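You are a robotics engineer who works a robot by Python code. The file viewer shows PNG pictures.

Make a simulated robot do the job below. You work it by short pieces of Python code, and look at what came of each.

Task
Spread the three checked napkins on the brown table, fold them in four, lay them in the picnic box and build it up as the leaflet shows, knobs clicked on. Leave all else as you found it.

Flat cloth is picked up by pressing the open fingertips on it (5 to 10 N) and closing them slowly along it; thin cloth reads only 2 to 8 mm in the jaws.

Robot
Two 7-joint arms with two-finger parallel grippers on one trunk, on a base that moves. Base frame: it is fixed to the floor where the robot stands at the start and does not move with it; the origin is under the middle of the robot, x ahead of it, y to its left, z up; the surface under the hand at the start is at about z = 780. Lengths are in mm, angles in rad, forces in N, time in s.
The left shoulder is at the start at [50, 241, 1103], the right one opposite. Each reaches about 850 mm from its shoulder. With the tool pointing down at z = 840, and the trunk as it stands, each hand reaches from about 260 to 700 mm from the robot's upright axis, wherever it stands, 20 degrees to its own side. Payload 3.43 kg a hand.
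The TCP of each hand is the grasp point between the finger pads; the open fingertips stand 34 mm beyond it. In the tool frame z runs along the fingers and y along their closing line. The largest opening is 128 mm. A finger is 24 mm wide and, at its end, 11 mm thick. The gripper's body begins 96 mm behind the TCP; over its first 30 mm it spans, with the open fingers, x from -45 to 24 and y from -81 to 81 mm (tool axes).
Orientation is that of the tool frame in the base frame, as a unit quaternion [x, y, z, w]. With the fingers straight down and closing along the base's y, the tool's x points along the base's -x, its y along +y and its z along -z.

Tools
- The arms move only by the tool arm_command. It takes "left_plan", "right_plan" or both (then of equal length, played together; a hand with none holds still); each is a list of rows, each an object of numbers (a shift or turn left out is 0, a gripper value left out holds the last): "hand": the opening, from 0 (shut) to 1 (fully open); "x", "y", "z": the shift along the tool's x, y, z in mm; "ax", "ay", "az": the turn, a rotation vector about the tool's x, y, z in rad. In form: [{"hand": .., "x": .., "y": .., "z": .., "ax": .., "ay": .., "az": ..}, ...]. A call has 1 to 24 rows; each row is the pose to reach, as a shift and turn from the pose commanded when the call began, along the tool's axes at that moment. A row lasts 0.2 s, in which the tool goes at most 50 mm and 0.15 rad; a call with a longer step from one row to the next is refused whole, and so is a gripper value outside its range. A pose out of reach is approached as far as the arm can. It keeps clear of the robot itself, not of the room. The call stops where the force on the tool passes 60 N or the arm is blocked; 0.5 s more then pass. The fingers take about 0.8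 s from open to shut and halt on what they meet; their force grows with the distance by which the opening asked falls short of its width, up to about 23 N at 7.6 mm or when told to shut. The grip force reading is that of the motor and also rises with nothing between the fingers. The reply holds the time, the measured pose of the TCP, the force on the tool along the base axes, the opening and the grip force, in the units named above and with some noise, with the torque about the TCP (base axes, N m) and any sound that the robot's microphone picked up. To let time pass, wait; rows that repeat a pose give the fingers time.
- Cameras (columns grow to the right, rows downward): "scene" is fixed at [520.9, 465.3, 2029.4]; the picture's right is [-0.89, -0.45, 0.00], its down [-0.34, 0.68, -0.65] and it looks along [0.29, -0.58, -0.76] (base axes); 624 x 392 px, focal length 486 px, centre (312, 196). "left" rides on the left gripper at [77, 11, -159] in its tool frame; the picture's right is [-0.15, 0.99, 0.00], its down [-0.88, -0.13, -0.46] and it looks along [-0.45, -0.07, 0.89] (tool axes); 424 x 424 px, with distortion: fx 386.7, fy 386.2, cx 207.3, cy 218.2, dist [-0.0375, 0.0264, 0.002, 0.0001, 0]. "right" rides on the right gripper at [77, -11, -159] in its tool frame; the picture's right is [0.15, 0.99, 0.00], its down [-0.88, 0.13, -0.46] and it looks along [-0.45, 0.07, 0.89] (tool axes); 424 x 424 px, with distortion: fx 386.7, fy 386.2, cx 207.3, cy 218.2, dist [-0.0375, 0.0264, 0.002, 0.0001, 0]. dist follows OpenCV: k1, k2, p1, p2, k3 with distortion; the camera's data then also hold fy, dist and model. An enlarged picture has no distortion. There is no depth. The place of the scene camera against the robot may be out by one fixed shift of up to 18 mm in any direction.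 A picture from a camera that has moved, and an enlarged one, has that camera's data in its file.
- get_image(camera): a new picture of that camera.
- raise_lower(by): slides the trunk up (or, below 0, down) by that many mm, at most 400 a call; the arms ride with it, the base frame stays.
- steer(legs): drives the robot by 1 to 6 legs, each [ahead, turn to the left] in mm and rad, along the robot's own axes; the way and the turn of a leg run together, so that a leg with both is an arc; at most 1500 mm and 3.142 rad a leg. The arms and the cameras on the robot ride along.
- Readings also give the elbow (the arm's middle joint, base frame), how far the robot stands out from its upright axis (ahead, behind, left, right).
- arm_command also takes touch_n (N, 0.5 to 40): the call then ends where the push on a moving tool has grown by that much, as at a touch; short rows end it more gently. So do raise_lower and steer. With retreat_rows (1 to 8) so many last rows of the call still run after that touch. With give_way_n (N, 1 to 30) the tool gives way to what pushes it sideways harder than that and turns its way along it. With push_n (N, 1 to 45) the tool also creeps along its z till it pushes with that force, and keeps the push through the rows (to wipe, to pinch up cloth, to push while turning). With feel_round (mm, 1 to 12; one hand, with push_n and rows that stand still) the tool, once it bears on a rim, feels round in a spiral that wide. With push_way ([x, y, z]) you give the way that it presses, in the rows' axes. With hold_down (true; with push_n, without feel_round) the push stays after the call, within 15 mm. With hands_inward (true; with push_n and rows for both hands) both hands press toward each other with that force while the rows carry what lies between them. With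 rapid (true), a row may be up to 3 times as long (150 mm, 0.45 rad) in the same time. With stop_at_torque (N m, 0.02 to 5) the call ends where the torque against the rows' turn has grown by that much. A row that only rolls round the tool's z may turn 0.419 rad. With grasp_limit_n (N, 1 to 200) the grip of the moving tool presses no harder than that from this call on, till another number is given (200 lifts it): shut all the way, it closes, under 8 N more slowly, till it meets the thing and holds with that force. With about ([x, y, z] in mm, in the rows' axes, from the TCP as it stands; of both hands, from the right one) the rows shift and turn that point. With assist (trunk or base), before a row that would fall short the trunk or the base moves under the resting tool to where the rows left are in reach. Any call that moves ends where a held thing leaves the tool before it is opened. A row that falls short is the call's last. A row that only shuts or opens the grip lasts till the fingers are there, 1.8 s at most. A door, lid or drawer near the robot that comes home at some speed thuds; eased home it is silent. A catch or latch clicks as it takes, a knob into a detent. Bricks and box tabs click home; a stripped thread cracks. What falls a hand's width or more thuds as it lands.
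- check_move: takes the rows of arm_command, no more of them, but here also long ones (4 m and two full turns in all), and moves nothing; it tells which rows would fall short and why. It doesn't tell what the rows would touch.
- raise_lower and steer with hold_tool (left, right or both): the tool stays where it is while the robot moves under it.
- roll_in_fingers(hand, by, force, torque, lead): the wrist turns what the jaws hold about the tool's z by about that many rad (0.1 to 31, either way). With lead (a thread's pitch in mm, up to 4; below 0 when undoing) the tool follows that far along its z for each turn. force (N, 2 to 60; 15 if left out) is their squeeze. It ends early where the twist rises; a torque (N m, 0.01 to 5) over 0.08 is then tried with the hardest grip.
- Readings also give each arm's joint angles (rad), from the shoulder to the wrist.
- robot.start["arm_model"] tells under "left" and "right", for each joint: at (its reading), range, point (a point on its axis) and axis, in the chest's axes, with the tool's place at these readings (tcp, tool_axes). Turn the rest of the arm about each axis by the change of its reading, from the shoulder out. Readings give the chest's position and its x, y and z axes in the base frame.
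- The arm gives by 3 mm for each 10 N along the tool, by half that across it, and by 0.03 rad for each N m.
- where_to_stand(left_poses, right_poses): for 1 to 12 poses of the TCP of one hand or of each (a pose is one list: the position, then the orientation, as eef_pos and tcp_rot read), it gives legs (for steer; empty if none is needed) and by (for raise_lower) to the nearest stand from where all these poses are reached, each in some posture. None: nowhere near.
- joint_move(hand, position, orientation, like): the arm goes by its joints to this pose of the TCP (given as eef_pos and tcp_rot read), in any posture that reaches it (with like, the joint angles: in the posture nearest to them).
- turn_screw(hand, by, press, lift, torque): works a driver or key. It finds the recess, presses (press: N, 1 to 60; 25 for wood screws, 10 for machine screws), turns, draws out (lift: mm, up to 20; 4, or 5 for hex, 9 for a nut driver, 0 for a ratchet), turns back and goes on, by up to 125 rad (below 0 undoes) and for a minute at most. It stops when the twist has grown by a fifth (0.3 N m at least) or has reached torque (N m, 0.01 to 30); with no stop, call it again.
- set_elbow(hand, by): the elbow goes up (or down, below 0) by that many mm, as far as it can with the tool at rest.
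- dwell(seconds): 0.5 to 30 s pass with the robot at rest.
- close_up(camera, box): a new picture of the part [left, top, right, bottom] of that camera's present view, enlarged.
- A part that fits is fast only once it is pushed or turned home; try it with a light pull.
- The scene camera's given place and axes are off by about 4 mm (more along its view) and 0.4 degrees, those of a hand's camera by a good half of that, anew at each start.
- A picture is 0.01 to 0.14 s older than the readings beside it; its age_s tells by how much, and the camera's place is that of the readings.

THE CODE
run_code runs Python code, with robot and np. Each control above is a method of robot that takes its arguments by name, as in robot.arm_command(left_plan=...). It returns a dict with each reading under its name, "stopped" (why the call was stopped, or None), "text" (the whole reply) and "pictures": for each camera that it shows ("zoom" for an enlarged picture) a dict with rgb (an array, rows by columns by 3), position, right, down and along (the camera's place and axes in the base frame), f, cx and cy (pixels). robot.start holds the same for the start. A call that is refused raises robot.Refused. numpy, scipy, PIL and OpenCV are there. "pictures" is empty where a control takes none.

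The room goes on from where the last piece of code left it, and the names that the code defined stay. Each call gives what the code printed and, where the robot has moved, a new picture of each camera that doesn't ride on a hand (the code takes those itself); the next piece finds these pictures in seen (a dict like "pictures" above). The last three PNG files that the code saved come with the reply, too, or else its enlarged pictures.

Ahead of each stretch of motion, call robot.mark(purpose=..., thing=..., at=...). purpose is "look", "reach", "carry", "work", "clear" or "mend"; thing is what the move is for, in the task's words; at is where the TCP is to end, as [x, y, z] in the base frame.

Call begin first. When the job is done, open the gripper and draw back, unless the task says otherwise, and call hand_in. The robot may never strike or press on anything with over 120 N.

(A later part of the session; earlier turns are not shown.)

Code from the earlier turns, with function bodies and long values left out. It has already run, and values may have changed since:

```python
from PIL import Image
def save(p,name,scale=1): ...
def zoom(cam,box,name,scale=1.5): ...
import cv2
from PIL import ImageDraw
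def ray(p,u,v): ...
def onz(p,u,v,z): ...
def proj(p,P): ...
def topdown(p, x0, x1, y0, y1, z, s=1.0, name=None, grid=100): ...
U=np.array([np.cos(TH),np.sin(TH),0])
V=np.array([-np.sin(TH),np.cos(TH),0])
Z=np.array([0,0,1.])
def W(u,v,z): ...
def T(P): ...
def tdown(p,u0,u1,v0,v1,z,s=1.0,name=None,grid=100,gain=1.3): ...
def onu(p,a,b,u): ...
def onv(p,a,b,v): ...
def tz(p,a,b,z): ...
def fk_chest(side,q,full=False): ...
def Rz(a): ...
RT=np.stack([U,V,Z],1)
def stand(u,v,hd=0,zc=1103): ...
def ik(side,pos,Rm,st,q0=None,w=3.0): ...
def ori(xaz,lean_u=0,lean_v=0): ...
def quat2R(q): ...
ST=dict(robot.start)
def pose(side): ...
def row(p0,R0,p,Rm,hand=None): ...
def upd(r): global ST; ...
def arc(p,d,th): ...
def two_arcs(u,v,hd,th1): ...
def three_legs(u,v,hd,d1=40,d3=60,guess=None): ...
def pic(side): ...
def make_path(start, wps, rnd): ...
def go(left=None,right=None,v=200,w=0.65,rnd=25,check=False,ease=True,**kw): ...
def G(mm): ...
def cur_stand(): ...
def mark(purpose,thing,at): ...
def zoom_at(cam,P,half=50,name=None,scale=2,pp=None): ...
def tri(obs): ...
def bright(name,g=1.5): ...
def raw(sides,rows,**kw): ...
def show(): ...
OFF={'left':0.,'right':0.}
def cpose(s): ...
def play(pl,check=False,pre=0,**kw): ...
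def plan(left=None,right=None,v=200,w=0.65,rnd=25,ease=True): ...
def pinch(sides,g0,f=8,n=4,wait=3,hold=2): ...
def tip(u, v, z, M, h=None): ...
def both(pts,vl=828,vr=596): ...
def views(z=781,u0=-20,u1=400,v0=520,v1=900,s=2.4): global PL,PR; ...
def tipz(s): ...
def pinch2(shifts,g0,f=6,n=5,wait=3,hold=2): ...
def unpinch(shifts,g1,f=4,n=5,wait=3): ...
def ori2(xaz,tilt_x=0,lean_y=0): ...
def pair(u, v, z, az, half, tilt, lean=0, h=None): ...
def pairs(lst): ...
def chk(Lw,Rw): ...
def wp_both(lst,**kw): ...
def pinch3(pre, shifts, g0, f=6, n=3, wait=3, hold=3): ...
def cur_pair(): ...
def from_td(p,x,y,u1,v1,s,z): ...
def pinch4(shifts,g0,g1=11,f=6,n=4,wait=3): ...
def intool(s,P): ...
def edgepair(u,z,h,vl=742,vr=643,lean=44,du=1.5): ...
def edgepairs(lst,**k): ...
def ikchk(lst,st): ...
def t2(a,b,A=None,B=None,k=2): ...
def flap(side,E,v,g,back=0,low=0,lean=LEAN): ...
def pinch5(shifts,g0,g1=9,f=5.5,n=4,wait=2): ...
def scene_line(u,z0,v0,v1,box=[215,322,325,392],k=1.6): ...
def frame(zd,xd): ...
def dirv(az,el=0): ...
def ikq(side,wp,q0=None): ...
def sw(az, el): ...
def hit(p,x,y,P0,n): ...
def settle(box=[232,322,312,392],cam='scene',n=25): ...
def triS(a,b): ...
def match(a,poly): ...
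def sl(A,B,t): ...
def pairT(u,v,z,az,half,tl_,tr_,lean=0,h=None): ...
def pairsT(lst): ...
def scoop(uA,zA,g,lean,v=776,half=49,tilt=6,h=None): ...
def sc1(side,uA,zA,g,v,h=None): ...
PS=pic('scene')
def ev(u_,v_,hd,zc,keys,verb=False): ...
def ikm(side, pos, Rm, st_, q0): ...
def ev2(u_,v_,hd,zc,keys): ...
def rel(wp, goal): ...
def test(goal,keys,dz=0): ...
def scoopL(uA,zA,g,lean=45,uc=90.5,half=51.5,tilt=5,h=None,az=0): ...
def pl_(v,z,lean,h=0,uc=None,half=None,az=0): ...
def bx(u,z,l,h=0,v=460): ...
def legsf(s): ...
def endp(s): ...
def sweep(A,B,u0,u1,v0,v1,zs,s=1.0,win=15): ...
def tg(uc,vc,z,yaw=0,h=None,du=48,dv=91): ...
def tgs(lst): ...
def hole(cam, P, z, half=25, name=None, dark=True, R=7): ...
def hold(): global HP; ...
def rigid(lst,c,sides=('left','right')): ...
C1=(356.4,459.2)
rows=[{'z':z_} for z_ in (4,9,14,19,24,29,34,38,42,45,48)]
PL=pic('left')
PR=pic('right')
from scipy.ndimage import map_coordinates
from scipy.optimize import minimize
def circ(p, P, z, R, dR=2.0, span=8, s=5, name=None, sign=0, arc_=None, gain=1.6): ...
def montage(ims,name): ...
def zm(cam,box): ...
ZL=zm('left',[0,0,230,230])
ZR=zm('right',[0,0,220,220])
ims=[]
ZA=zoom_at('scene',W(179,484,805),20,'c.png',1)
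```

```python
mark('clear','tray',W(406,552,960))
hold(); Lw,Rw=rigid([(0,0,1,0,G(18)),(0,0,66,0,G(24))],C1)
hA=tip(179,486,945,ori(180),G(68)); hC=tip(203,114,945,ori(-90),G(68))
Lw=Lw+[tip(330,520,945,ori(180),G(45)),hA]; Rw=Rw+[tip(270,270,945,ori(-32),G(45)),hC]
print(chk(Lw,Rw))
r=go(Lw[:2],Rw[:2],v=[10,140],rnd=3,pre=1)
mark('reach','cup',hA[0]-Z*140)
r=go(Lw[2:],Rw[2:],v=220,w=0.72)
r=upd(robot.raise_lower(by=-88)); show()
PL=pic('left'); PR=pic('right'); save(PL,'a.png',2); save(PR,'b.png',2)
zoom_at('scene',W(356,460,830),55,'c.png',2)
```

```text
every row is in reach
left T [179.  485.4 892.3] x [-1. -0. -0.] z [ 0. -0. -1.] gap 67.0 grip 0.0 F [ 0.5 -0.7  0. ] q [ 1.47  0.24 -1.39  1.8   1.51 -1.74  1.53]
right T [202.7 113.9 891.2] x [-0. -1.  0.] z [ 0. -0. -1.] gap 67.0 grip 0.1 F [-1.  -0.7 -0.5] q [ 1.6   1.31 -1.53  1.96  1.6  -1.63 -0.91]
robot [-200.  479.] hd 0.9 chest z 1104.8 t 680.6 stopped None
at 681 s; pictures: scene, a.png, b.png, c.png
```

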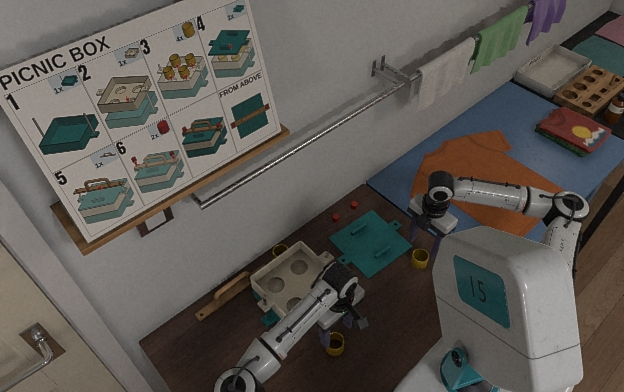

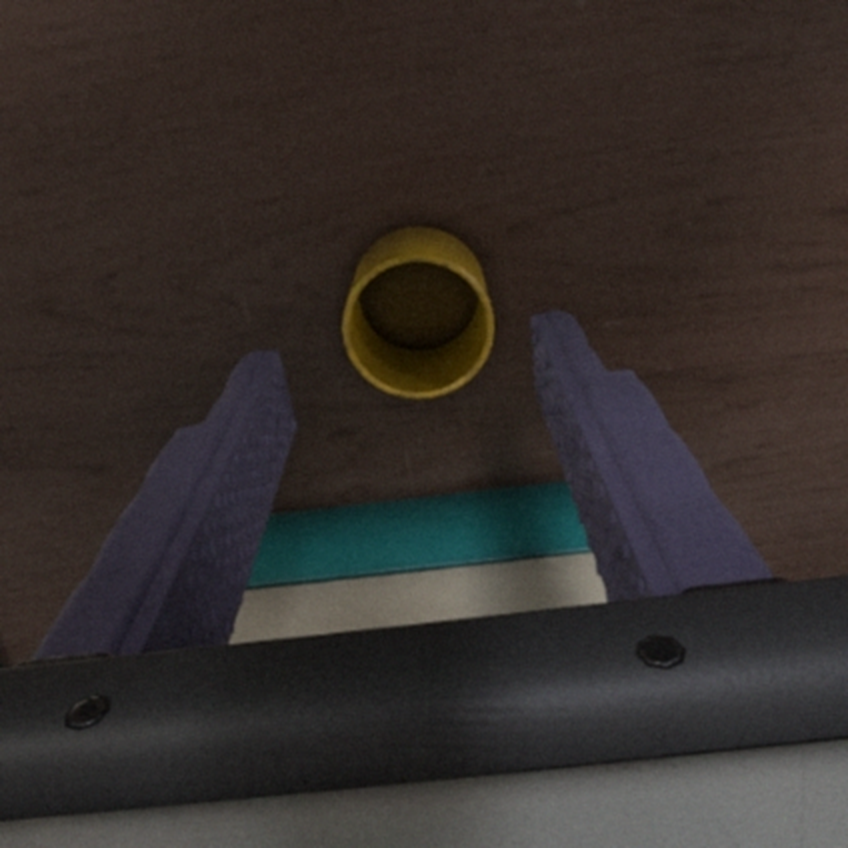

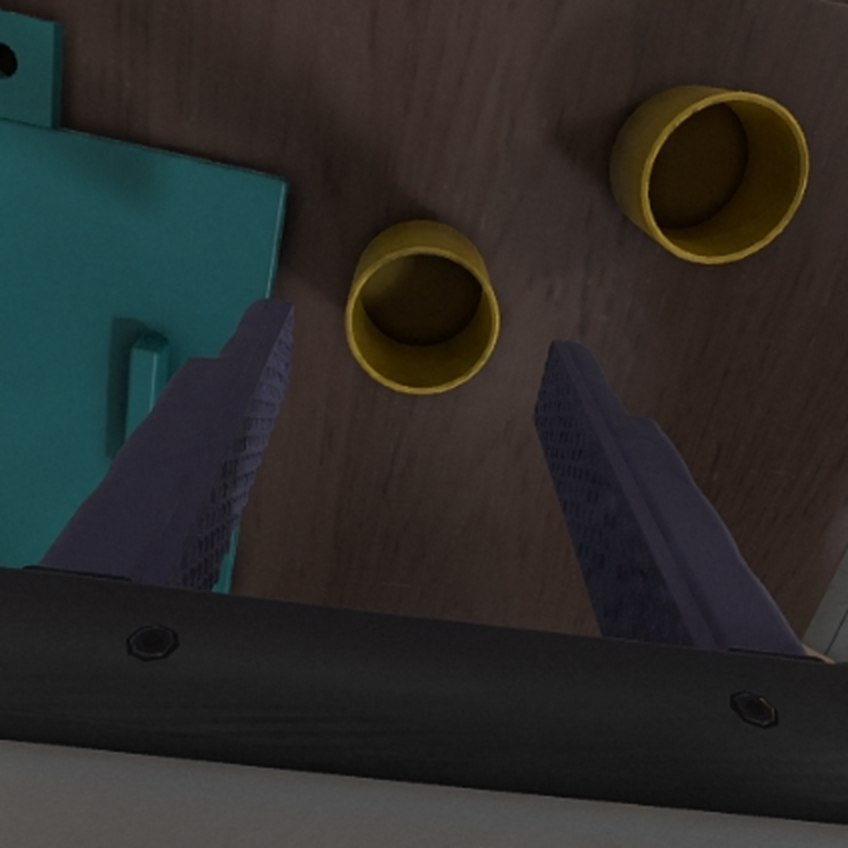

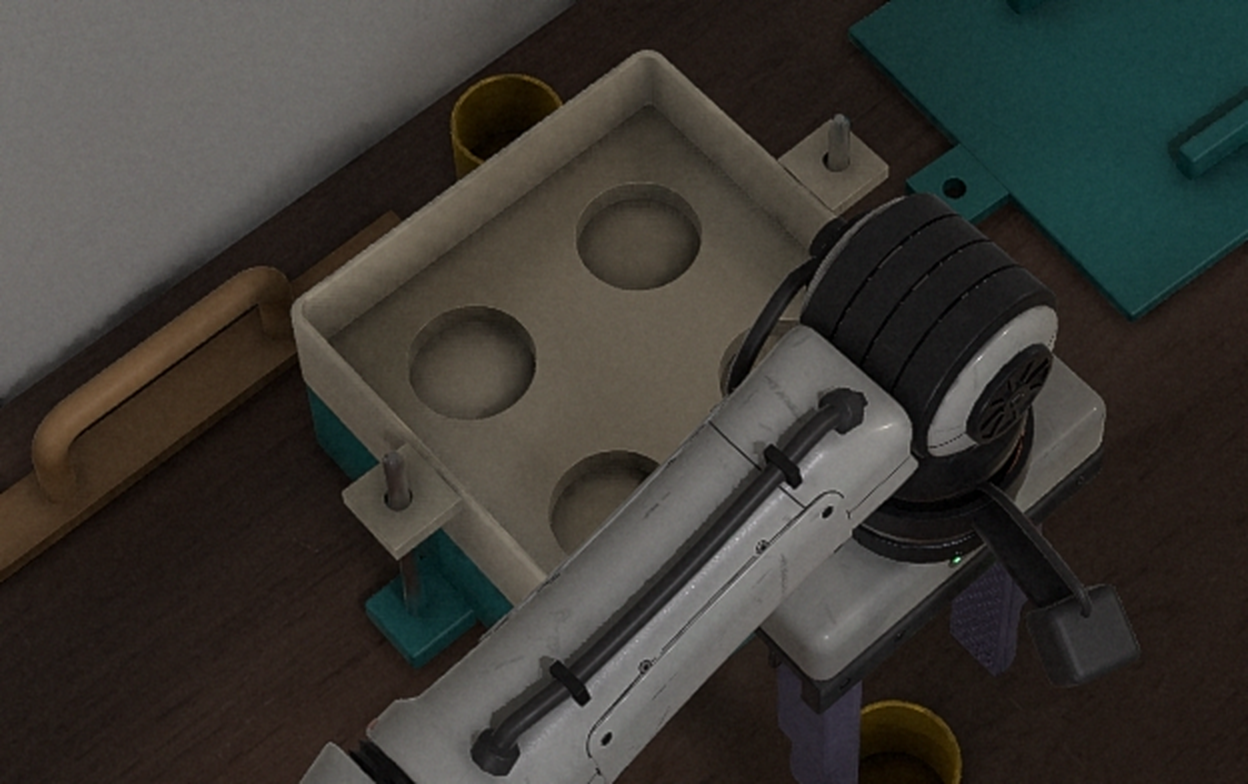

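```python
ims=[]
ZL=zoom_at('left',W(179,486,815),65,None,1,PL); ZR=zoom_at('right',W(203,114,815),65,None,1,PR); ZD=zoom_at('right',W(122,57,815),70,None,1,PR)
for nm,p_,P_,a_ in [('A',ZL,(181,486),[(-100,100)]),('C',ZR,(203,114),[(-10,190)]),('D',ZD,(122,57),[(110,320)])]:
    print(nm,circ(p_,P_,824,24,1.0,span=7,sign=-1,arc_=a_)); ims.append(circ.I)
montage(ims,'a.png')
ims=[]
for s,pp in (('left',PL),('right',PR)):
    p0,R0=pose(s); g=ST[s+'_finger_gap']
    for sg in (-1,1):
        c=p0+R0@np.array([0,sg*g/2,34]); z_=zoom_at(s,c,32,None,1,pp); I=Image.fromarray(np.clip(np.asarray(z_['rgb'])*2.2,0,255).astype(np.uint8)); d=ImageDraw.Draw(I)
        pts=[proj(z_,p0+R0@np.array(q)) for q in [(12,sg*g/2,0),(12,sg*g/2,34),(-12,sg*g/2,34),(-12,sg*g/2,0)]]
        d.line([tuple(q) for q in pts],fill=(255,0,0),width=1); d.line([tuple(pts[1]),tuple(proj(z_,p0+R0@np.array([12,sg*(g/2+11),34])))],fill=(0,255,0)); ims.append(I)
montage(ims[:2],'b.png'); montage(ims[2:],'c.png')
```

```text
A (array([181.29, 486.3 , 824.  ]), np.float64(23.46))
C (array([200.3 , 112.75, 824.  ]), np.float64(23.53))
D (array([121.93,  58.05, 824.  ]), np.float64(23.55))
at 681 s; pictures: a.png, b.png, c.png
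```

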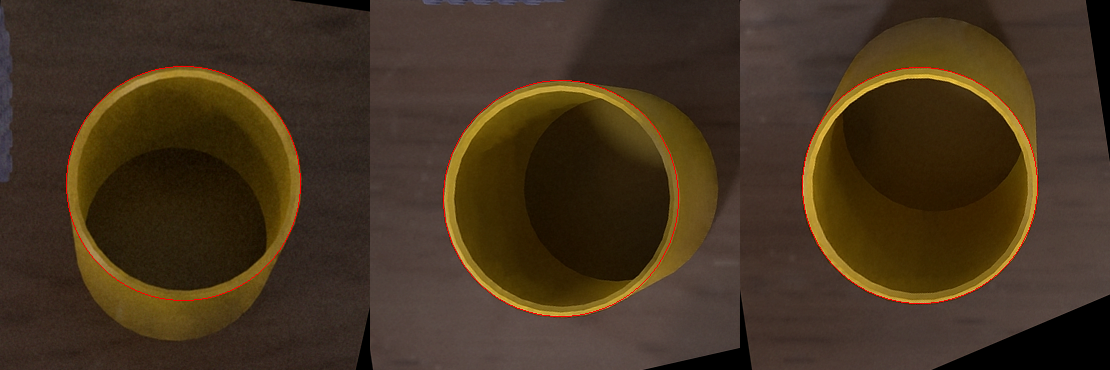

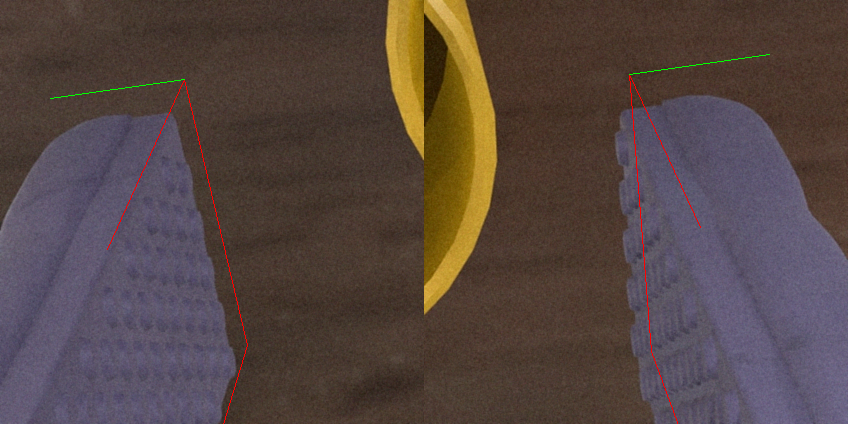

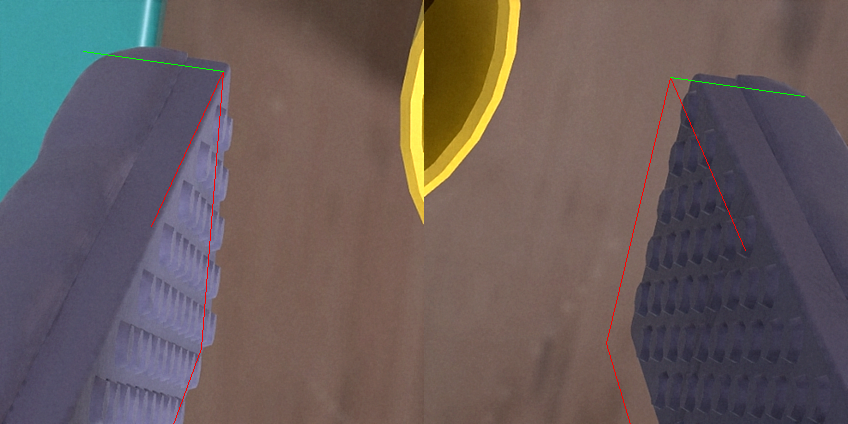

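```python
gA=tip(180,487,800,ori(180),G(62)); gC=tip(201.4,114.4,800,ori(-90),G(62))
mark('reach','cup',gA[0])
r=go([tip(180,487,830,ori(180),G(66)),gA],[tip(201.4,114.4,830,ori(-90),G(66)),gC],v=[110,80],rnd=5)
r=raw(['left','right'],[{'hand':G(38)}]); show()
def cupfit(s,P,zr,name=None):
    # rim of the held/near cup, from the arcs that the fingers do not hide
    p0,R0=pose(s); xaz=np.degrees(np.arctan2(*(RT.T@R0[:,0])[1::-1])); zp=zoom_at(s,W(P[0],P[1],zr-3),72)
    return circ(zp,P,zr,23.9,0.7,span=6,sign=-1,arc_=[(xaz+180-50,xaz+180+50),(xaz-55,xaz+55)],name=name)
cA=cupfit('left',(182,486),820); I1=circ.I; cC=cupfit('right',(200,114),820); montage([I1,circ.I],'a.png'); print(cA,cC)
offA=cA[0]-T(pose('left')[0]); offC=cC[0]-T(pose('right')[0]); print(offA,offC)
```

```text
left T [179.9 487.4 833.6] x [-1.  0.  0.] z [-0.  0. -1.] gap 46.4 grip 18.9 F [ 1.  -0.1 -0.8] q [ 1.37  0.25 -1.47  1.79  1.4  -1.66  1.5 ]
right T [201.8 114.7 833.3] x [ 0. -1. -0.] z [-0.01  0.   -1.  ] gap 47.0 grip 20.8 F [-1.2  1.1  1.1] q [ 1.48  1.3  -1.58  1.95  1.52 -1.49 -0.91]
robot [-200.  479.] hd 0.9 chest z 1104.8 t 683.1 stopped None
(array([182.39, 486.03, 820.  ]), np.float64(23.89)) (array([200.34, 114.23, 820.  ]), np.float64(24.13))
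[  2.52  -1.4  -13.6 ] [ -1.45  -0.5  -13.3 ]
at 683 s; pictures: scene, a.png
```

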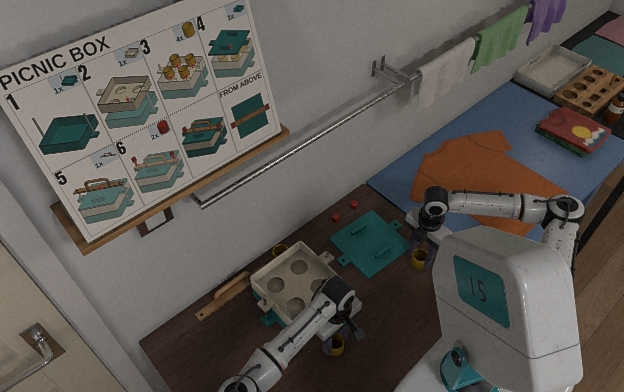

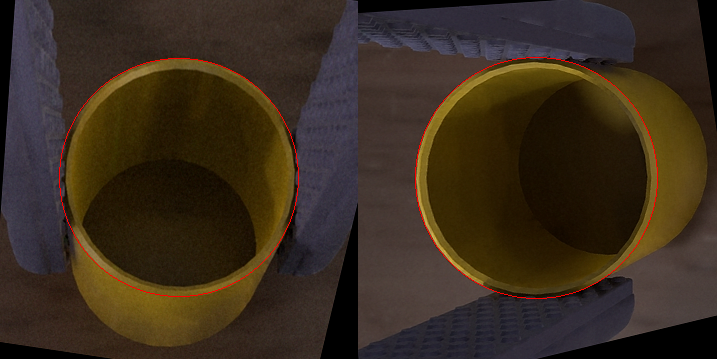

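```python
REC=dict(nl=(316,504),fl=(402.2,503),nr=(314.2,418.6),fr=(400.4,417.8))
def qpt(s,u,v,z,az,h=None,lean=0): return tip(u,v,z,ori(az,lean),h)
Lw=[qpt('left',184,488,880,180),qpt('left',225,494,915,180),qpt('left',312,504,914,180),qpt('left',316,504,876,180)]
Rw=[qpt('right',205,120,860,-90),qpt('right',240,160,915,-90),qpt('right',330,245,935,-90),qpt('right',355,270,935,-90)]
print(chk(Lw,Rw)); mark('carry','cup',Lw[-1][0]-Z*22)
r=go(Lw,Rw,v=[150,170,190,100],rnd=12); show()
def recfit(s,P,name=None,zf=842):
    p0,R0=pose(s); xaz=np.degrees(np.arctan2(*(RT.T@R0[:,0])[1::-1])); zp=zoom_at(s,W(P[0],P[1],zf+8),75)
    return circ(zp,P,zf,25.3,0.3,span=4,arc_=[(xaz-75,xaz+75)],name=name)
rA=recfit('left',(318.5,503),'a.png'); print(rA,'cup reading',T(pose('left')[0])+offA)
PL=pic('left'); save(PL,'b.png',2)
```

```text
every row is in reach
left T [315.8 504.1 909.7] x [-1.  0.  0.] z [-0. -0. -1.] gap 46.4 grip 19.1 F [-0.4 -1.7  0. ] q [ 1.56  0.15 -1.43  1.23  1.52 -1.7   1.05]
right T [353.9 270.2 969.6] x [-0. -1.  0.] z [ 0. -0. -1.] gap 46.8 grip 19.9 F [-0.7 -0.6 -0.8] q [ 1.71  0.58 -1.48  1.28  1.64 -1.76 -0.85]
robot [-200.  479.] hd 0.9 chest z 1106.7 t 686.1 stopped None
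(array([318.4 , 503.34, 842.  ]), np.float64(25.0)) cup reading [318.36 502.66 896.1 ]
at 686 s; pictures: scene, a.png, b.png
```

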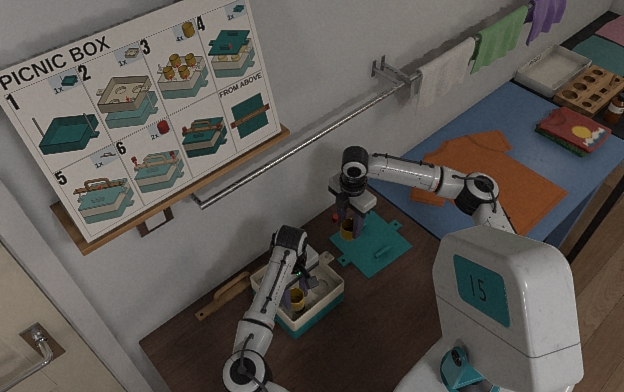

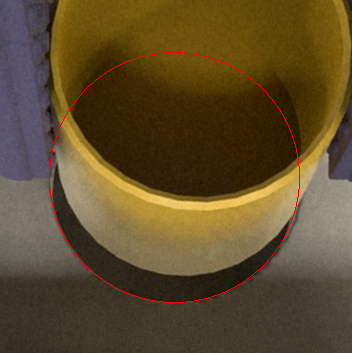

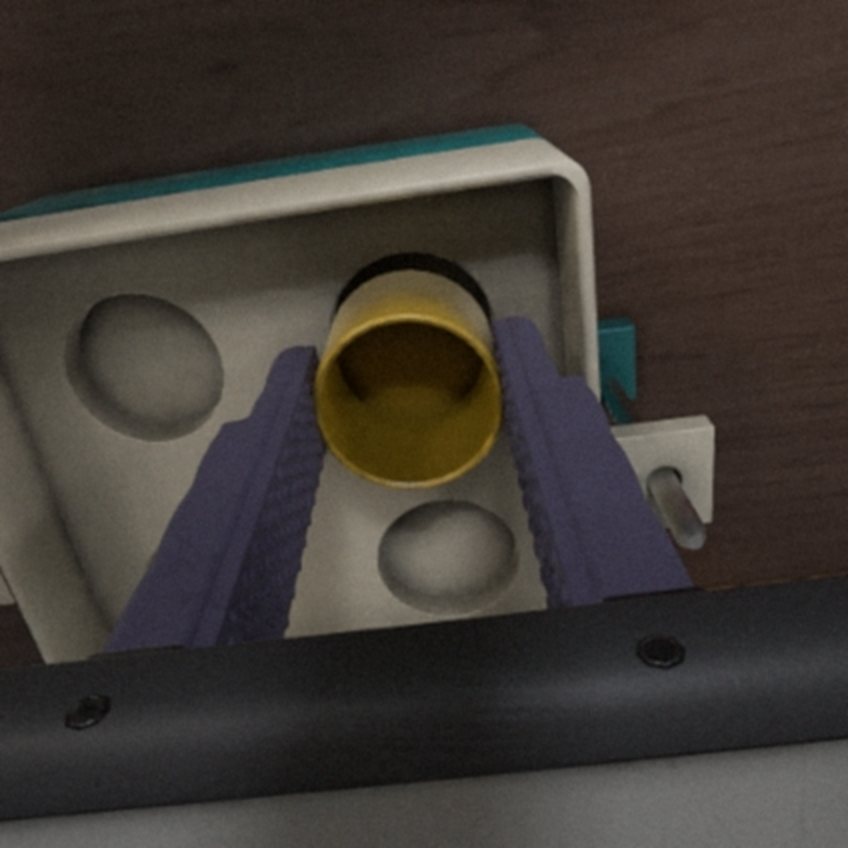

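```python
def setdown(s,dxy,dz,touch=6,first=None):
    p0,R0=pose(s); rows=[]; zs=list(np.arange(4,dz-0.1,4.8))+[dz]
    for i,z_ in enumerate(zs):
        k=min(1,(i+1)/2); d=R0.T@(k*(dxy[0]*U+dxy[1]*V)-z_*Z); rows.append(dict(x=float(d[0]),y=float(d[1]),z=float(d[2])))
    r=upd(robot.arm_command(**{s+'_plan':rows},touch_n=touch)); OFF[s]=0
    extra=[l for l in r['text'].split('\n') if not any(l.startswith(k) for k in ST.keys())]
    print('stopped:',(r['stopped'] or '')[:40],extra,'went',round(p0[2]-pose(s)[0][2],1),'tip z',round(tipz(s),1)); return r
r=setdown('left',(0,0.6),28); show()
PL=pic('left'); zoom_at('left',W(318,503,850),80,'a.png',2,PL)
```

```text
stopped: stopped in row 6 (left hand): the force  [] went 21.7 tip z 854.0
left T [315.7 504.9 888. ] x [-1.  0. -0.] z [ 0. -0. -1.] gap 46.3 grip 18.9 F [-1.1  0.2  0.2] q [ 1.52  0.16 -1.44  1.24  1.49 -1.67  1.05]
right T [353.7 269.9 969.7] x [-0. -1.  0.] z [ 0. -0. -1.] gap 46.8 grip 20.0 F [-0.7  0.1 -2.1] q [ 1.71  0.58 -1.48  1.28  1.64 -1.76 -0.85]
robot [-200.  479.] hd 0.9 chest z 1106.7 t 688.0 stopped stopped in row 6 (left hand): the force on the tool changed by as much as was asked; the commanded pose now lies on the row's line, as far along as the tool got
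at 688 s; pictures: scene, a.png
```

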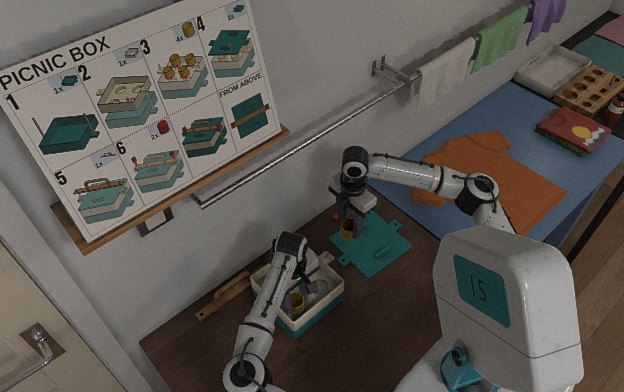

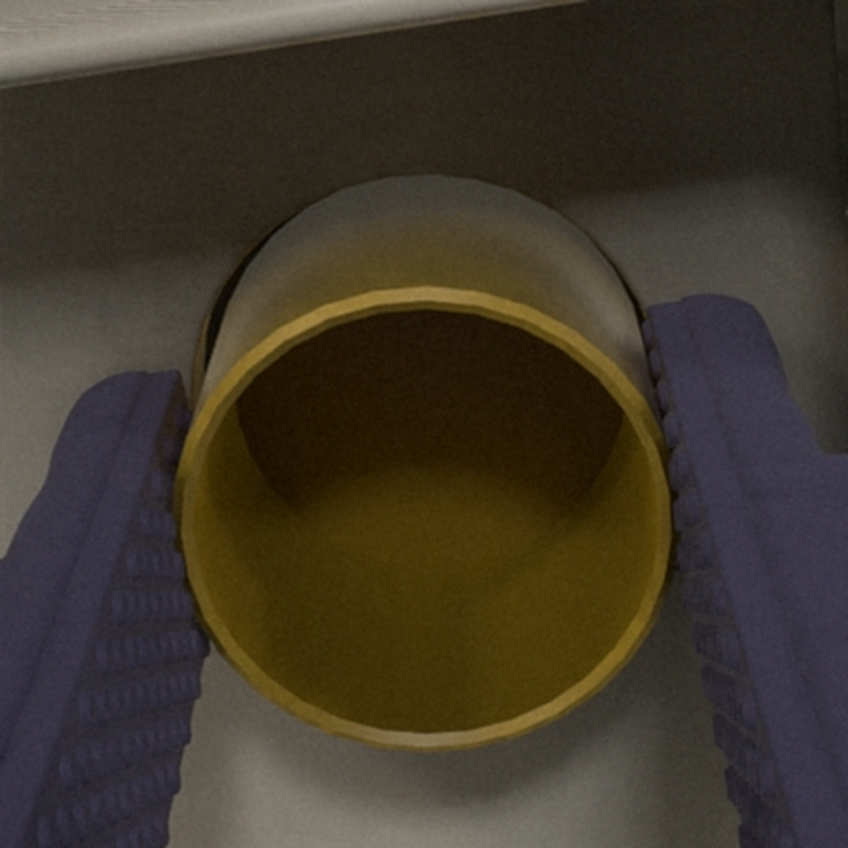

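```python
u_,v_,_=T(pose('left')[0])
mark('clear','cup',W(270,720,990))
r=go([qpt('left',u_,v_,854.5,180,G(54)),qpt('left',u_,v_,895,180,G(54))],None,v=[10,130],rnd=2,pre=1)
Lw=[qpt('left',305,540,940,172,G(54)),qpt('left',285,640,955,140,G(50)),qpt('left',270,715,955,115,G(46))]
Rw=[qpt('right',372,325,942,-90),qpt('right',399,412,932,-90),qpt('right',400.4,417.8,877,-90)]
print(chk(Lw,Rw)); mark('carry','cup',Rw[-1][0]-Z*23)
r=go(Lw,Rw,v=[170,180,130],rnd=12); show()
rC=recfit('right',(399,417.3),'a.png'); print(rC,'cup reading',T(pose('right')[0])+offC)
PR=pic('right'); save(PR,'b.png',2)
```

```text
every row is in reach
left T [269.7 714.3 990.2] x [-0.43  0.9   0.  ] z [ 0.  0. -1.] gap 45.4 grip 0.1 F [ 1.2 -1.8 -1.1] q [ 1.71  0.77 -1.39  1.65  1.7  -1.84 -0.24]
right T [400.2 417.9 911.3] x [-0. -1.  0.] z [ 0. -0. -1.] gap 46.8 grip 20.3 F [-0.6 -0.8 -1.2] q [ 1.62  0.08 -1.5   0.78  1.55 -1.66 -0.86]
robot [-200.  479.] hd 0.9 chest z 1106.3 t 692.4 stopped None
(array([399.88, 417.66, 842.  ]), np.float64(25.44)) cup reading [398.78 417.38 898.  ]
at 692 s; pictures: scene, a.png, b.png
```

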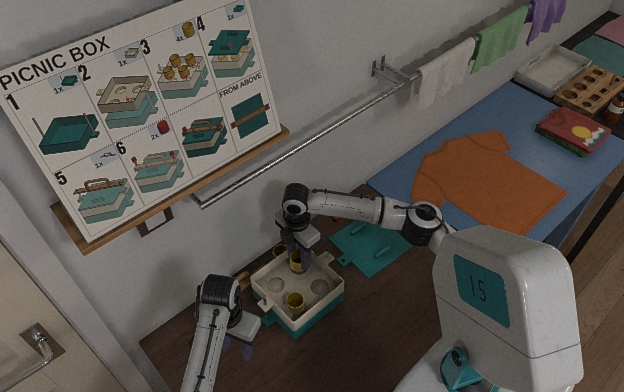

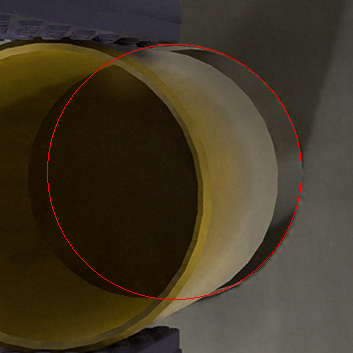

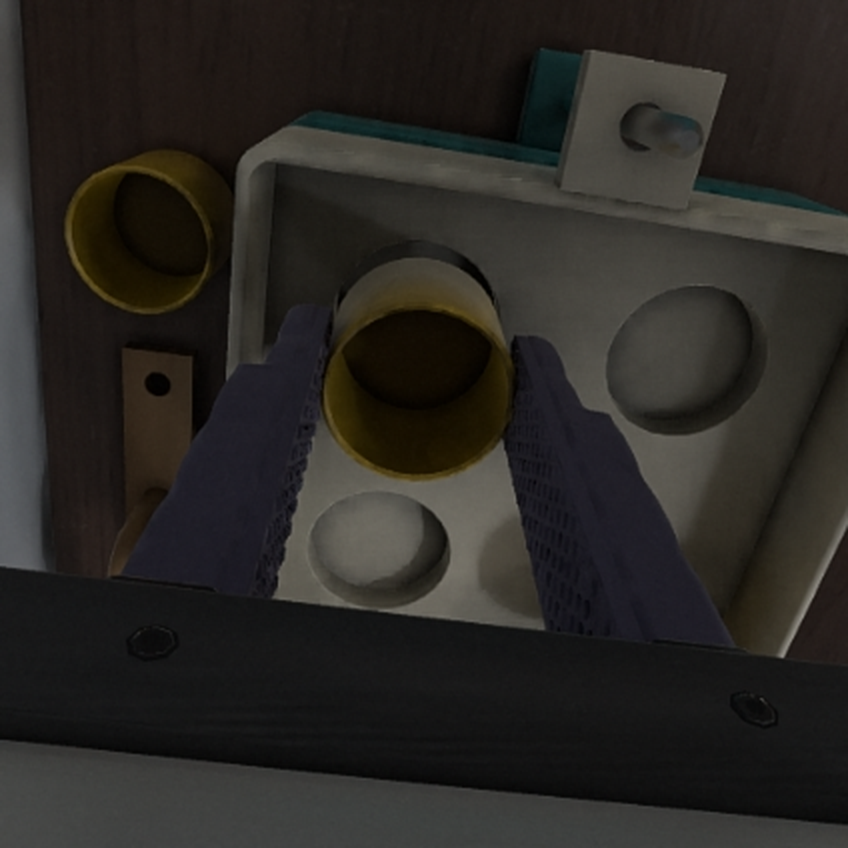

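```python
ims=[]
for nm,P_,z_,R_,sg in [('nr',(313.5,418),842,25.3,0),('fl',(401,504),842,25.3,0),('B',(492,411),820,23.9,-1)]:
    zp=zoom_at('right',W(P_[0],P_[1],z_),55,None,1,PR); print(nm,circ(zp,P_,z_,R_,0.5,span=5,sign=sg,arc_=([(-70,150)] if nm=='B' else None))); ims.append(circ.I)
montage(ims,'b.png')
print('handle hole',tz(PR,158/2,384/2,786).round(1))
r=setdown('right',(1.1,0.3),29); show()
zoom_at('right',W(400,418,850),80,'a.png',2)
```

```text
nr (array([312.73, 418.23, 842.  ]), np.float64(25.47))
fl (array([399.82, 504.95, 842.  ]), np.float64(25.58))
B (array([491.36, 410.89, 820.  ]), np.float64(24.1))
handle hole [495.4 476.9 786. ]
stopped: stopped in row 7 (right hand): the force [] went 23.7 tip z 853.6
left T [269.7 714.3 990.2] x [-0.43  0.9   0.  ] z [ 0.  0. -1.] gap 45.4 grip 0.0 F [ 0.7 -0.7 -0.1] q [ 1.72  0.77 -1.4   1.65  1.7  -1.84 -0.24]
right T [401.3 418.  887.6] x [-0. -1.  0.] z [ 0. -0. -1.] gap 46.7 grip 19.6 F [-2.1  0.6  0.1] q [ 1.59  0.08 -1.55  0.78  1.57 -1.6  -0.86]
robot [-200.  479.] hd 0.9 chest z 1107.5 t 694.4 stopped stopped in row 7 (right hand): the force on the tool changed by as much as was asked; the commanded pose now lies on the row's line, as far along as the tool got
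at 694 s; pictures: scene, b.png, a.png
```

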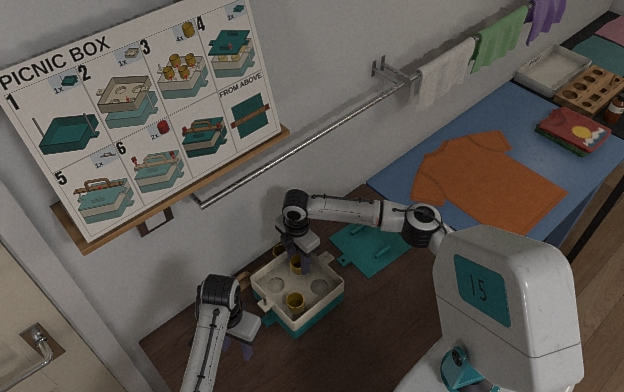

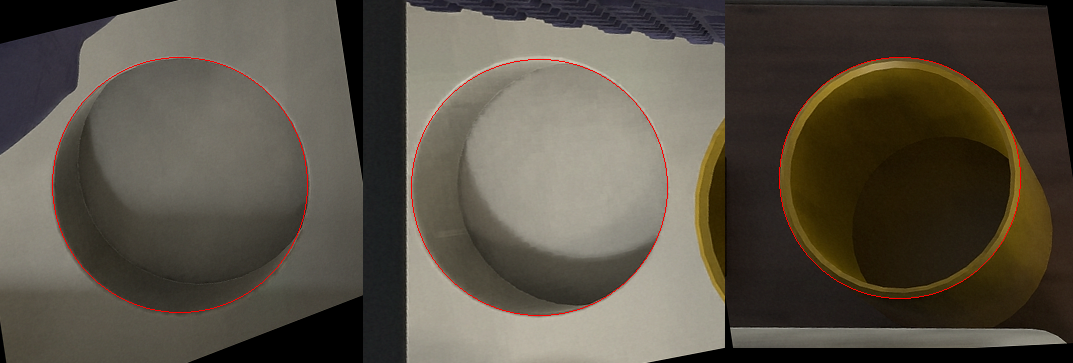

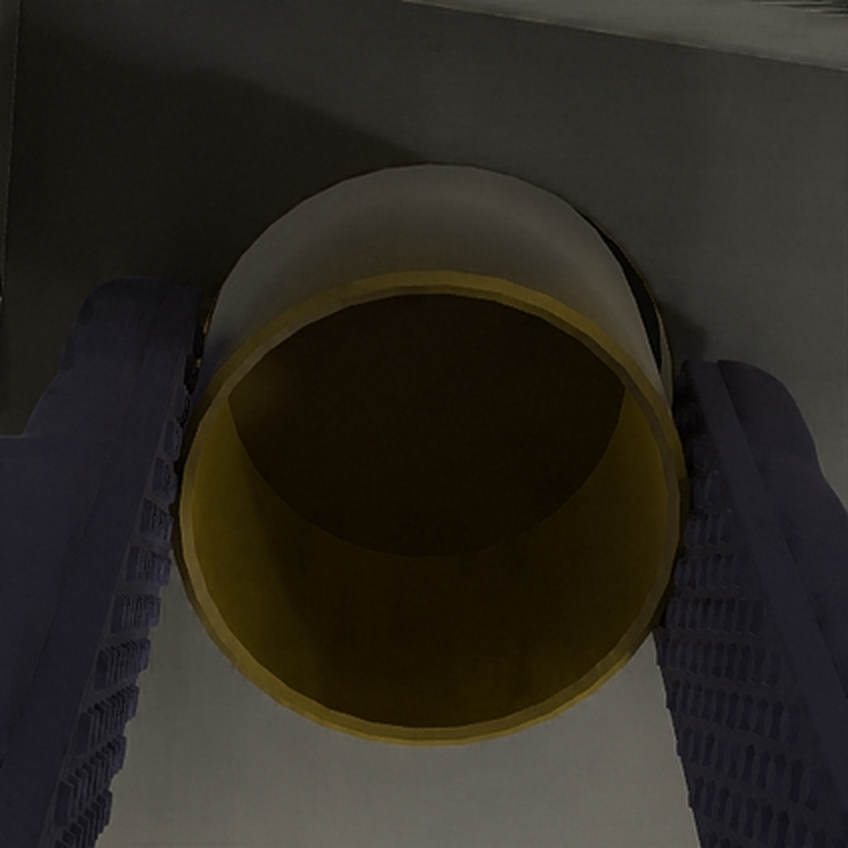

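```python
u_,v_,_=T(pose('right')[0])
mark('clear','cup',W(u_,v_,930))
r=go(None,[qpt('right',u_,v_,854,-90,G(54)),qpt('right',u_,v_,893,-90,G(54))],v=[10,130],rnd=2,pre=1)
Rw=[qpt('right',385,395,935,-90,G(56)),qpt('right',320,310,935,-90,G(60)),qpt('right',140,80,880,-90,G(66)),qpt('right',121.6,58.7,835,-90,G(66)),qpt('right',121.6,58.7,800,-90,G(62))]
print(chk(None,Rw)); mark('reach','cup',Rw[-1][0])
r=go(None,Rw,v=[170,230,240,150,80],rnd=12)
r=raw(['right'],[{'hand':G(38)}]); show()
cD=cupfit('right',(120.3,58.3),820,'a.png'); offD=cD[0]-T(pose('right')[0]); print(cD,offD)
```

```text
every row is in reach
left T [269.8 714.1 990.3] x [-0.43  0.9   0.  ] z [ 0.  0. -1.] gap 45.4 grip 0.0 F [ 1.3 -0.4  0.1] q [ 1.72  0.77 -1.4   1.65  1.7  -1.84 -0.24]
right T [122.   57.8 833.5] x [ 0. -1. -0.] z [ 0.  0. -1.] gap 46.4 grip 19.9 F [ 1.2 -0.3 -0.1] q [ 1.42  1.64 -1.56  2.14  1.51 -1.45 -1.06]
robot [-200.  479.] hd 0.9 chest z 1105.4 t 700.3 stopped None
(array([120.79,  58.62, 820.  ]), np.float64(24.13)) [ -1.21   0.86 -13.5 ]
at 700 s; pictures: scene, a.png
```

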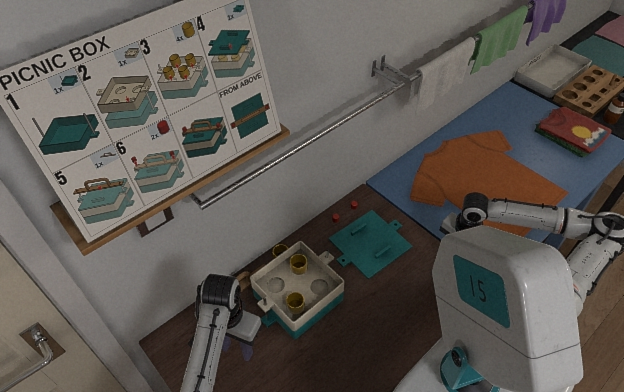

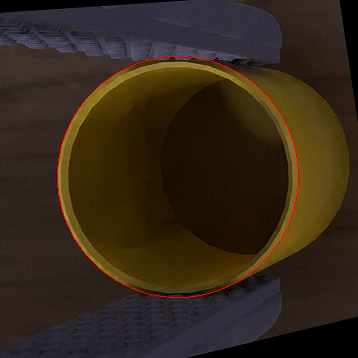

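```python
tu,tv=312.9-offD[0],418.1-offD[1]
Rw=[qpt('right',126,66,835,-90),qpt('right',215,240,915,-90),qpt('right',308,406,920,-90),qpt('right',tu,tv,900,-90),qpt('right',tu,tv,876,-90)]
print(chk(None,Rw)); mark('carry','cup',Rw[-1][0]-Z*22)
r=go(None,Rw,v=[120,230,230,120,90],rnd=10); show()
rD=recfit('right',(312.9,418.1),'a.png'); e_=rD[0]-(T(pose('right')[0])+offD); print(rD,e_)
if np.hypot(*e_[:2])<2.5:
    r=setdown('right',e_[:2],28); show()
zoom_at('right',W(313,418,850),80,'b.png',2)
```

```text
every row is in reach
left T [269.8 714.2 990.3] x [-0.43  0.9   0.  ] z [ 0.  0. -1.] gap 45.4 grip 0.0 F [ 1.  -0.8  0. ] q [ 1.72  0.77 -1.4   1.65  1.7  -1.84 -0.24]
right T [314.1 417.5 909.6] x [ 0. -1. -0.] z [-0.  0. -1.] gap 46.4 grip 20.3 F [-0.8  0.6  0.2] q [ 1.63  0.32 -1.54  1.36  1.62 -1.64 -0.51]
robot [-200.  479.] hd 0.9 chest z 1107.6 t 703.7 stopped None
(array([312.04, 423.08, 842.  ]), np.float64(25.6)) [ -0.89   4.71 -54.1 ]
at 704 s; pictures: scene, a.png, b.png
```

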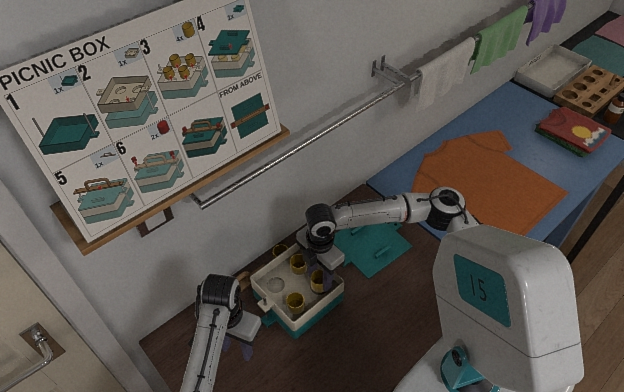

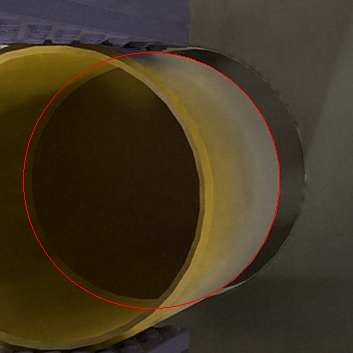

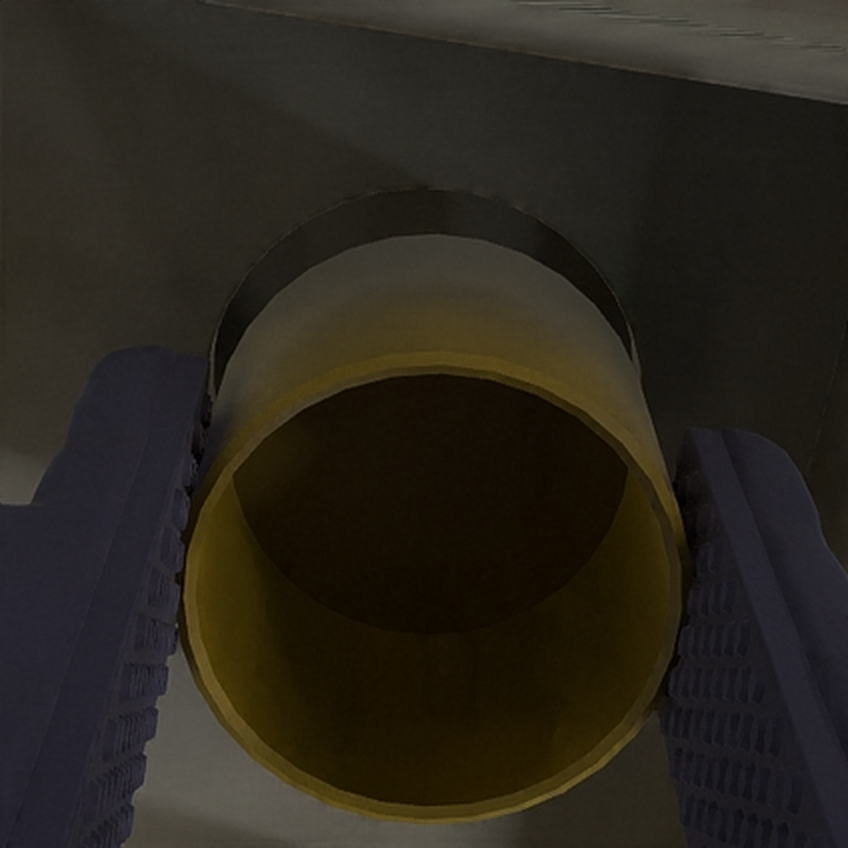

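```python
r=setdown('right',(0.3,-0.4),28); show()
if tipz('right')<856:
    u_,v_,_=T(pose('right')[0])
    mark('clear','cup',W(u_,v_,930))
    r=go(None,[qpt('right',u_,v_,854,-90,G(54)),qpt('right',u_,v_,893,-90,G(54))],v=[10,130],rnd=2,pre=1)
    Rw=[qpt('right',345,416,925,-108,G(56),3),qpt('right',440,413,925,-160,G(62),12),qpt('right',492,411,890,-180,G(66),15),qpt('right',494,411,850,-180,G(66),15)]
    print(chk(None,Rw+[qpt('right',496,411,802,-180,G(66),15),qpt('right',496,411,915,-180,G(66),15)])); mark('reach','cup',Rw[-1][0]-Z*48)
    r=go(None,Rw,v=[150,180,150,100],w=0.72,rnd=12); show()
    PR=pic('right'); save(PR,'a.png',2)
```

```text
stopped: stopped in row 6 (right hand): the force [] went 22.1 tip z 853.5
left T [269.7 714.2 990.2] x [-0.43  0.9   0.  ] z [ 0.  0. -1.] gap 45.4 grip 0.1 F [0.4 0.1 0.4] q [ 1.72  0.77 -1.4   1.65  1.7  -1.84 -0.24]
right T [314.7 417.5 887.5] x [ 0. -1. -0.] z [-0.  0. -1.] gap 46.4 grip 20.1 F [-1.4 -0.2  1.7] q [ 1.59  0.32 -1.55  1.36  1.58 -1.6  -0.51]
robot [-200.  479.] hd 0.9 chest z 1107.5 t 705.6 stopped stopped in row 6 (right hand): the force on the tool changed by as much as was asked; the commanded pose now lies on the row's line, as far along as the tool got
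every row is in reach
left T [269.9 714.2 990.2] x [-0.43  0.9   0.  ] z [ 0.  0. -1.] gap 45.4 grip 0.0 F [ 0.4 -0.1  0.8] q [ 1.72  0.77 -1.4   1.65  1.7  -1.84 -0.24]
right T [485.2 411.2 882.8] x [-0.97 -0.   -0.26] z [ 0.26 -0.   -0.97] gap 65.9 grip 0.3 F [-0.1 -1.   0.2] q [ 1.56 -0.02 -1.51  0.52  1.38 -1.37  0.56]
robot [-200.  479.] hd 0.9 chest z 1107.4 t 710.7 stopped None
at 711 s; pictures: scene, a.png
```

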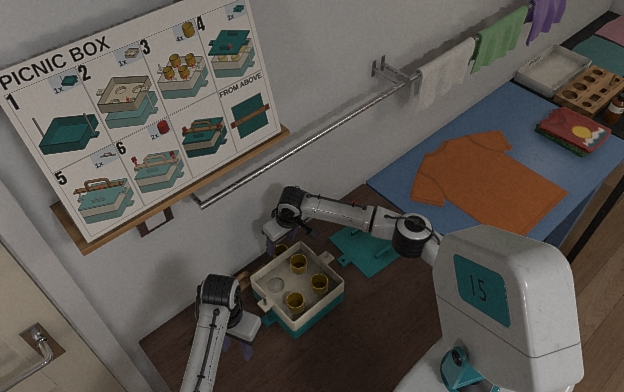

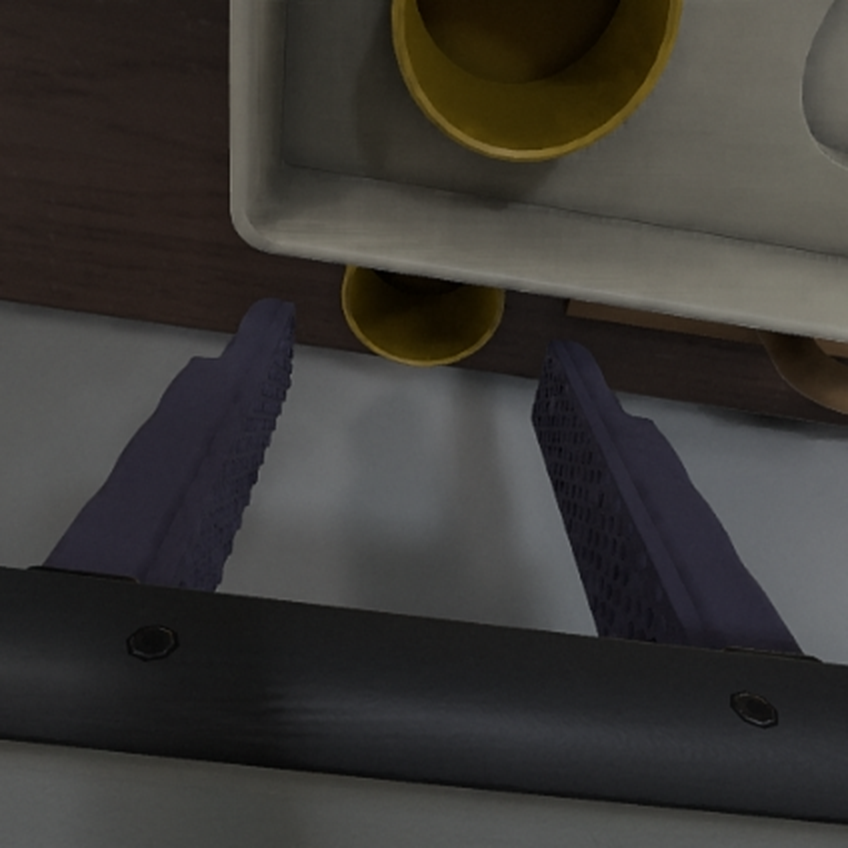

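```python
zp=zoom_at('right',W(492,411,818),55,None,1,PR); cB=circ(zp,(492,411),820,24.1,0.3,span=5,sign=-1,arc_=[(-85,85)]); I1=circ.I; print(cB)
ub,vb=cB[0][0]+0.3,cB[0][1]-1.3
if abs(ub-492)<4 and abs(vb-411)<4:
    Rw=[qpt('right',ub+2.7,vb,830,-180,G(66),15),qpt('right',ub+2.7,vb,801,-180,G(62),15)]
    r=go(None,Rw,v=[100,70],rnd=4)
    r=raw(['right'],[{'hand':G(38)}]); show()
    PR=pic('right'); save(PR,'b.png',2); zB=T(pose('right')[0])[2]
    Rw=[qpt('right',ub+2.7,vb,850,-180,None,15),qpt('right',ub+1,vb+3,912,-180,None,15),qpt('right',410,497,914,-180,None,15),qpt('right',401.6+2.7,503.5,900,-180,None,15),qpt('right',401.6+2.7,503.5,878,-180,None,15)]
    print(chk(None,Rw+[qpt('right',404.3,503.5,855,-180,None,15)]))
```

```text
(array([491.04, 411.99, 820.  ]), np.float64(24.4))
left T [269.8 714.1 990.3] x [-0.43  0.9   0.  ] z [ 0.  0. -1.] gap 45.4 grip 0.1 F [ 0.3 -0.3  0.5] q [ 1.72  0.77 -1.4   1.65  1.7  -1.84 -0.24]
right T [485.3 409.8 833.6] x [-0.97  0.   -0.25] z [ 0.25 -0.   -0.97] gap 46.3 grip 19.9 F [ 1.5 -0.1 -0.2] q [ 1.5  -0.03 -1.58  0.49  1.4  -1.28  0.57]
robot [-200.  479.] hd 0.9 chest z 1107.1 t 712.9 stopped None
every row is in reach
at 713 s; pictures: scene, b.png
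```

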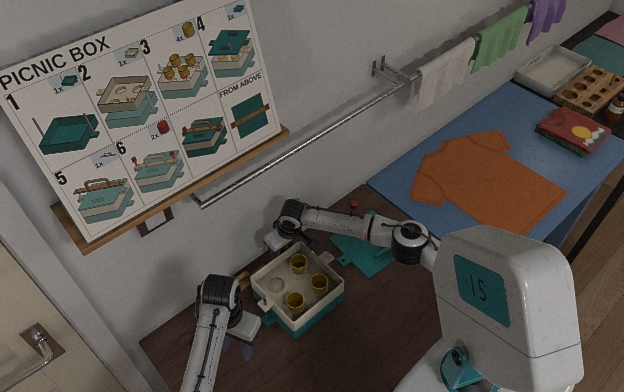

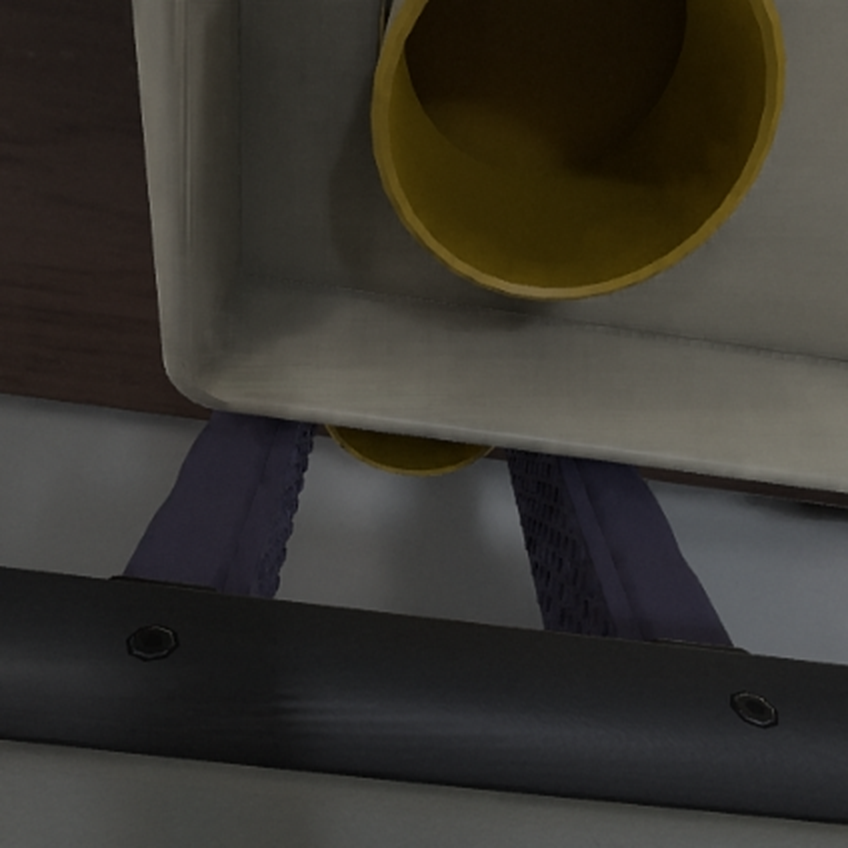

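```python
mark('carry','cup',Rw[-1][0]-Z*23)
r=go(None,Rw,v=[110,140,170,100,90],rnd=10); show()
zr=820+T(pose('right')[0])[2]-zB
cB=cupfit('right',(401.3,504.8),zr); I1=circ.I
zp=zoom_at('right',W(401.3,504.8,850),75); rB=circ(zp,(401.3,504.8),842,25.4,0.2,span=3,arc_=[(110,250)]); montage([I1,circ.I],'a.png'); print(cB,rB,rB[0]-cB[0]); save(zp,'b.png',2)
```

```text
left T [269.9 714.1 990.1] x [-0.43  0.9   0.  ] z [-0.  0. -1.] gap 45.4 grip 0.0 F [ 0.8 -0.6  0.3] q [ 1.72  0.77 -1.4   1.65  1.7  -1.83 -0.24]
right T [394.9 503.6 910.4] x [-0.96 -0.   -0.26] z [ 0.26  0.   -0.96] gap 46.3 grip 19.7 F [ 0.1 -0.9 -1.1] q [ 1.64  0.02 -1.58  1.03  1.41 -1.46  1.03]
robot [-200.  479.] hd 0.9 chest z 1108.2 t 715.6 stopped None
(array([401.54, 504.21, 896.8 ]), np.float64(24.19)) (array([401.24, 503.91, 842.  ]), np.float64(25.2)) [ -0.3  -0.3 -54.8]
at 716 s; pictures: scene, a.png, b.png
```

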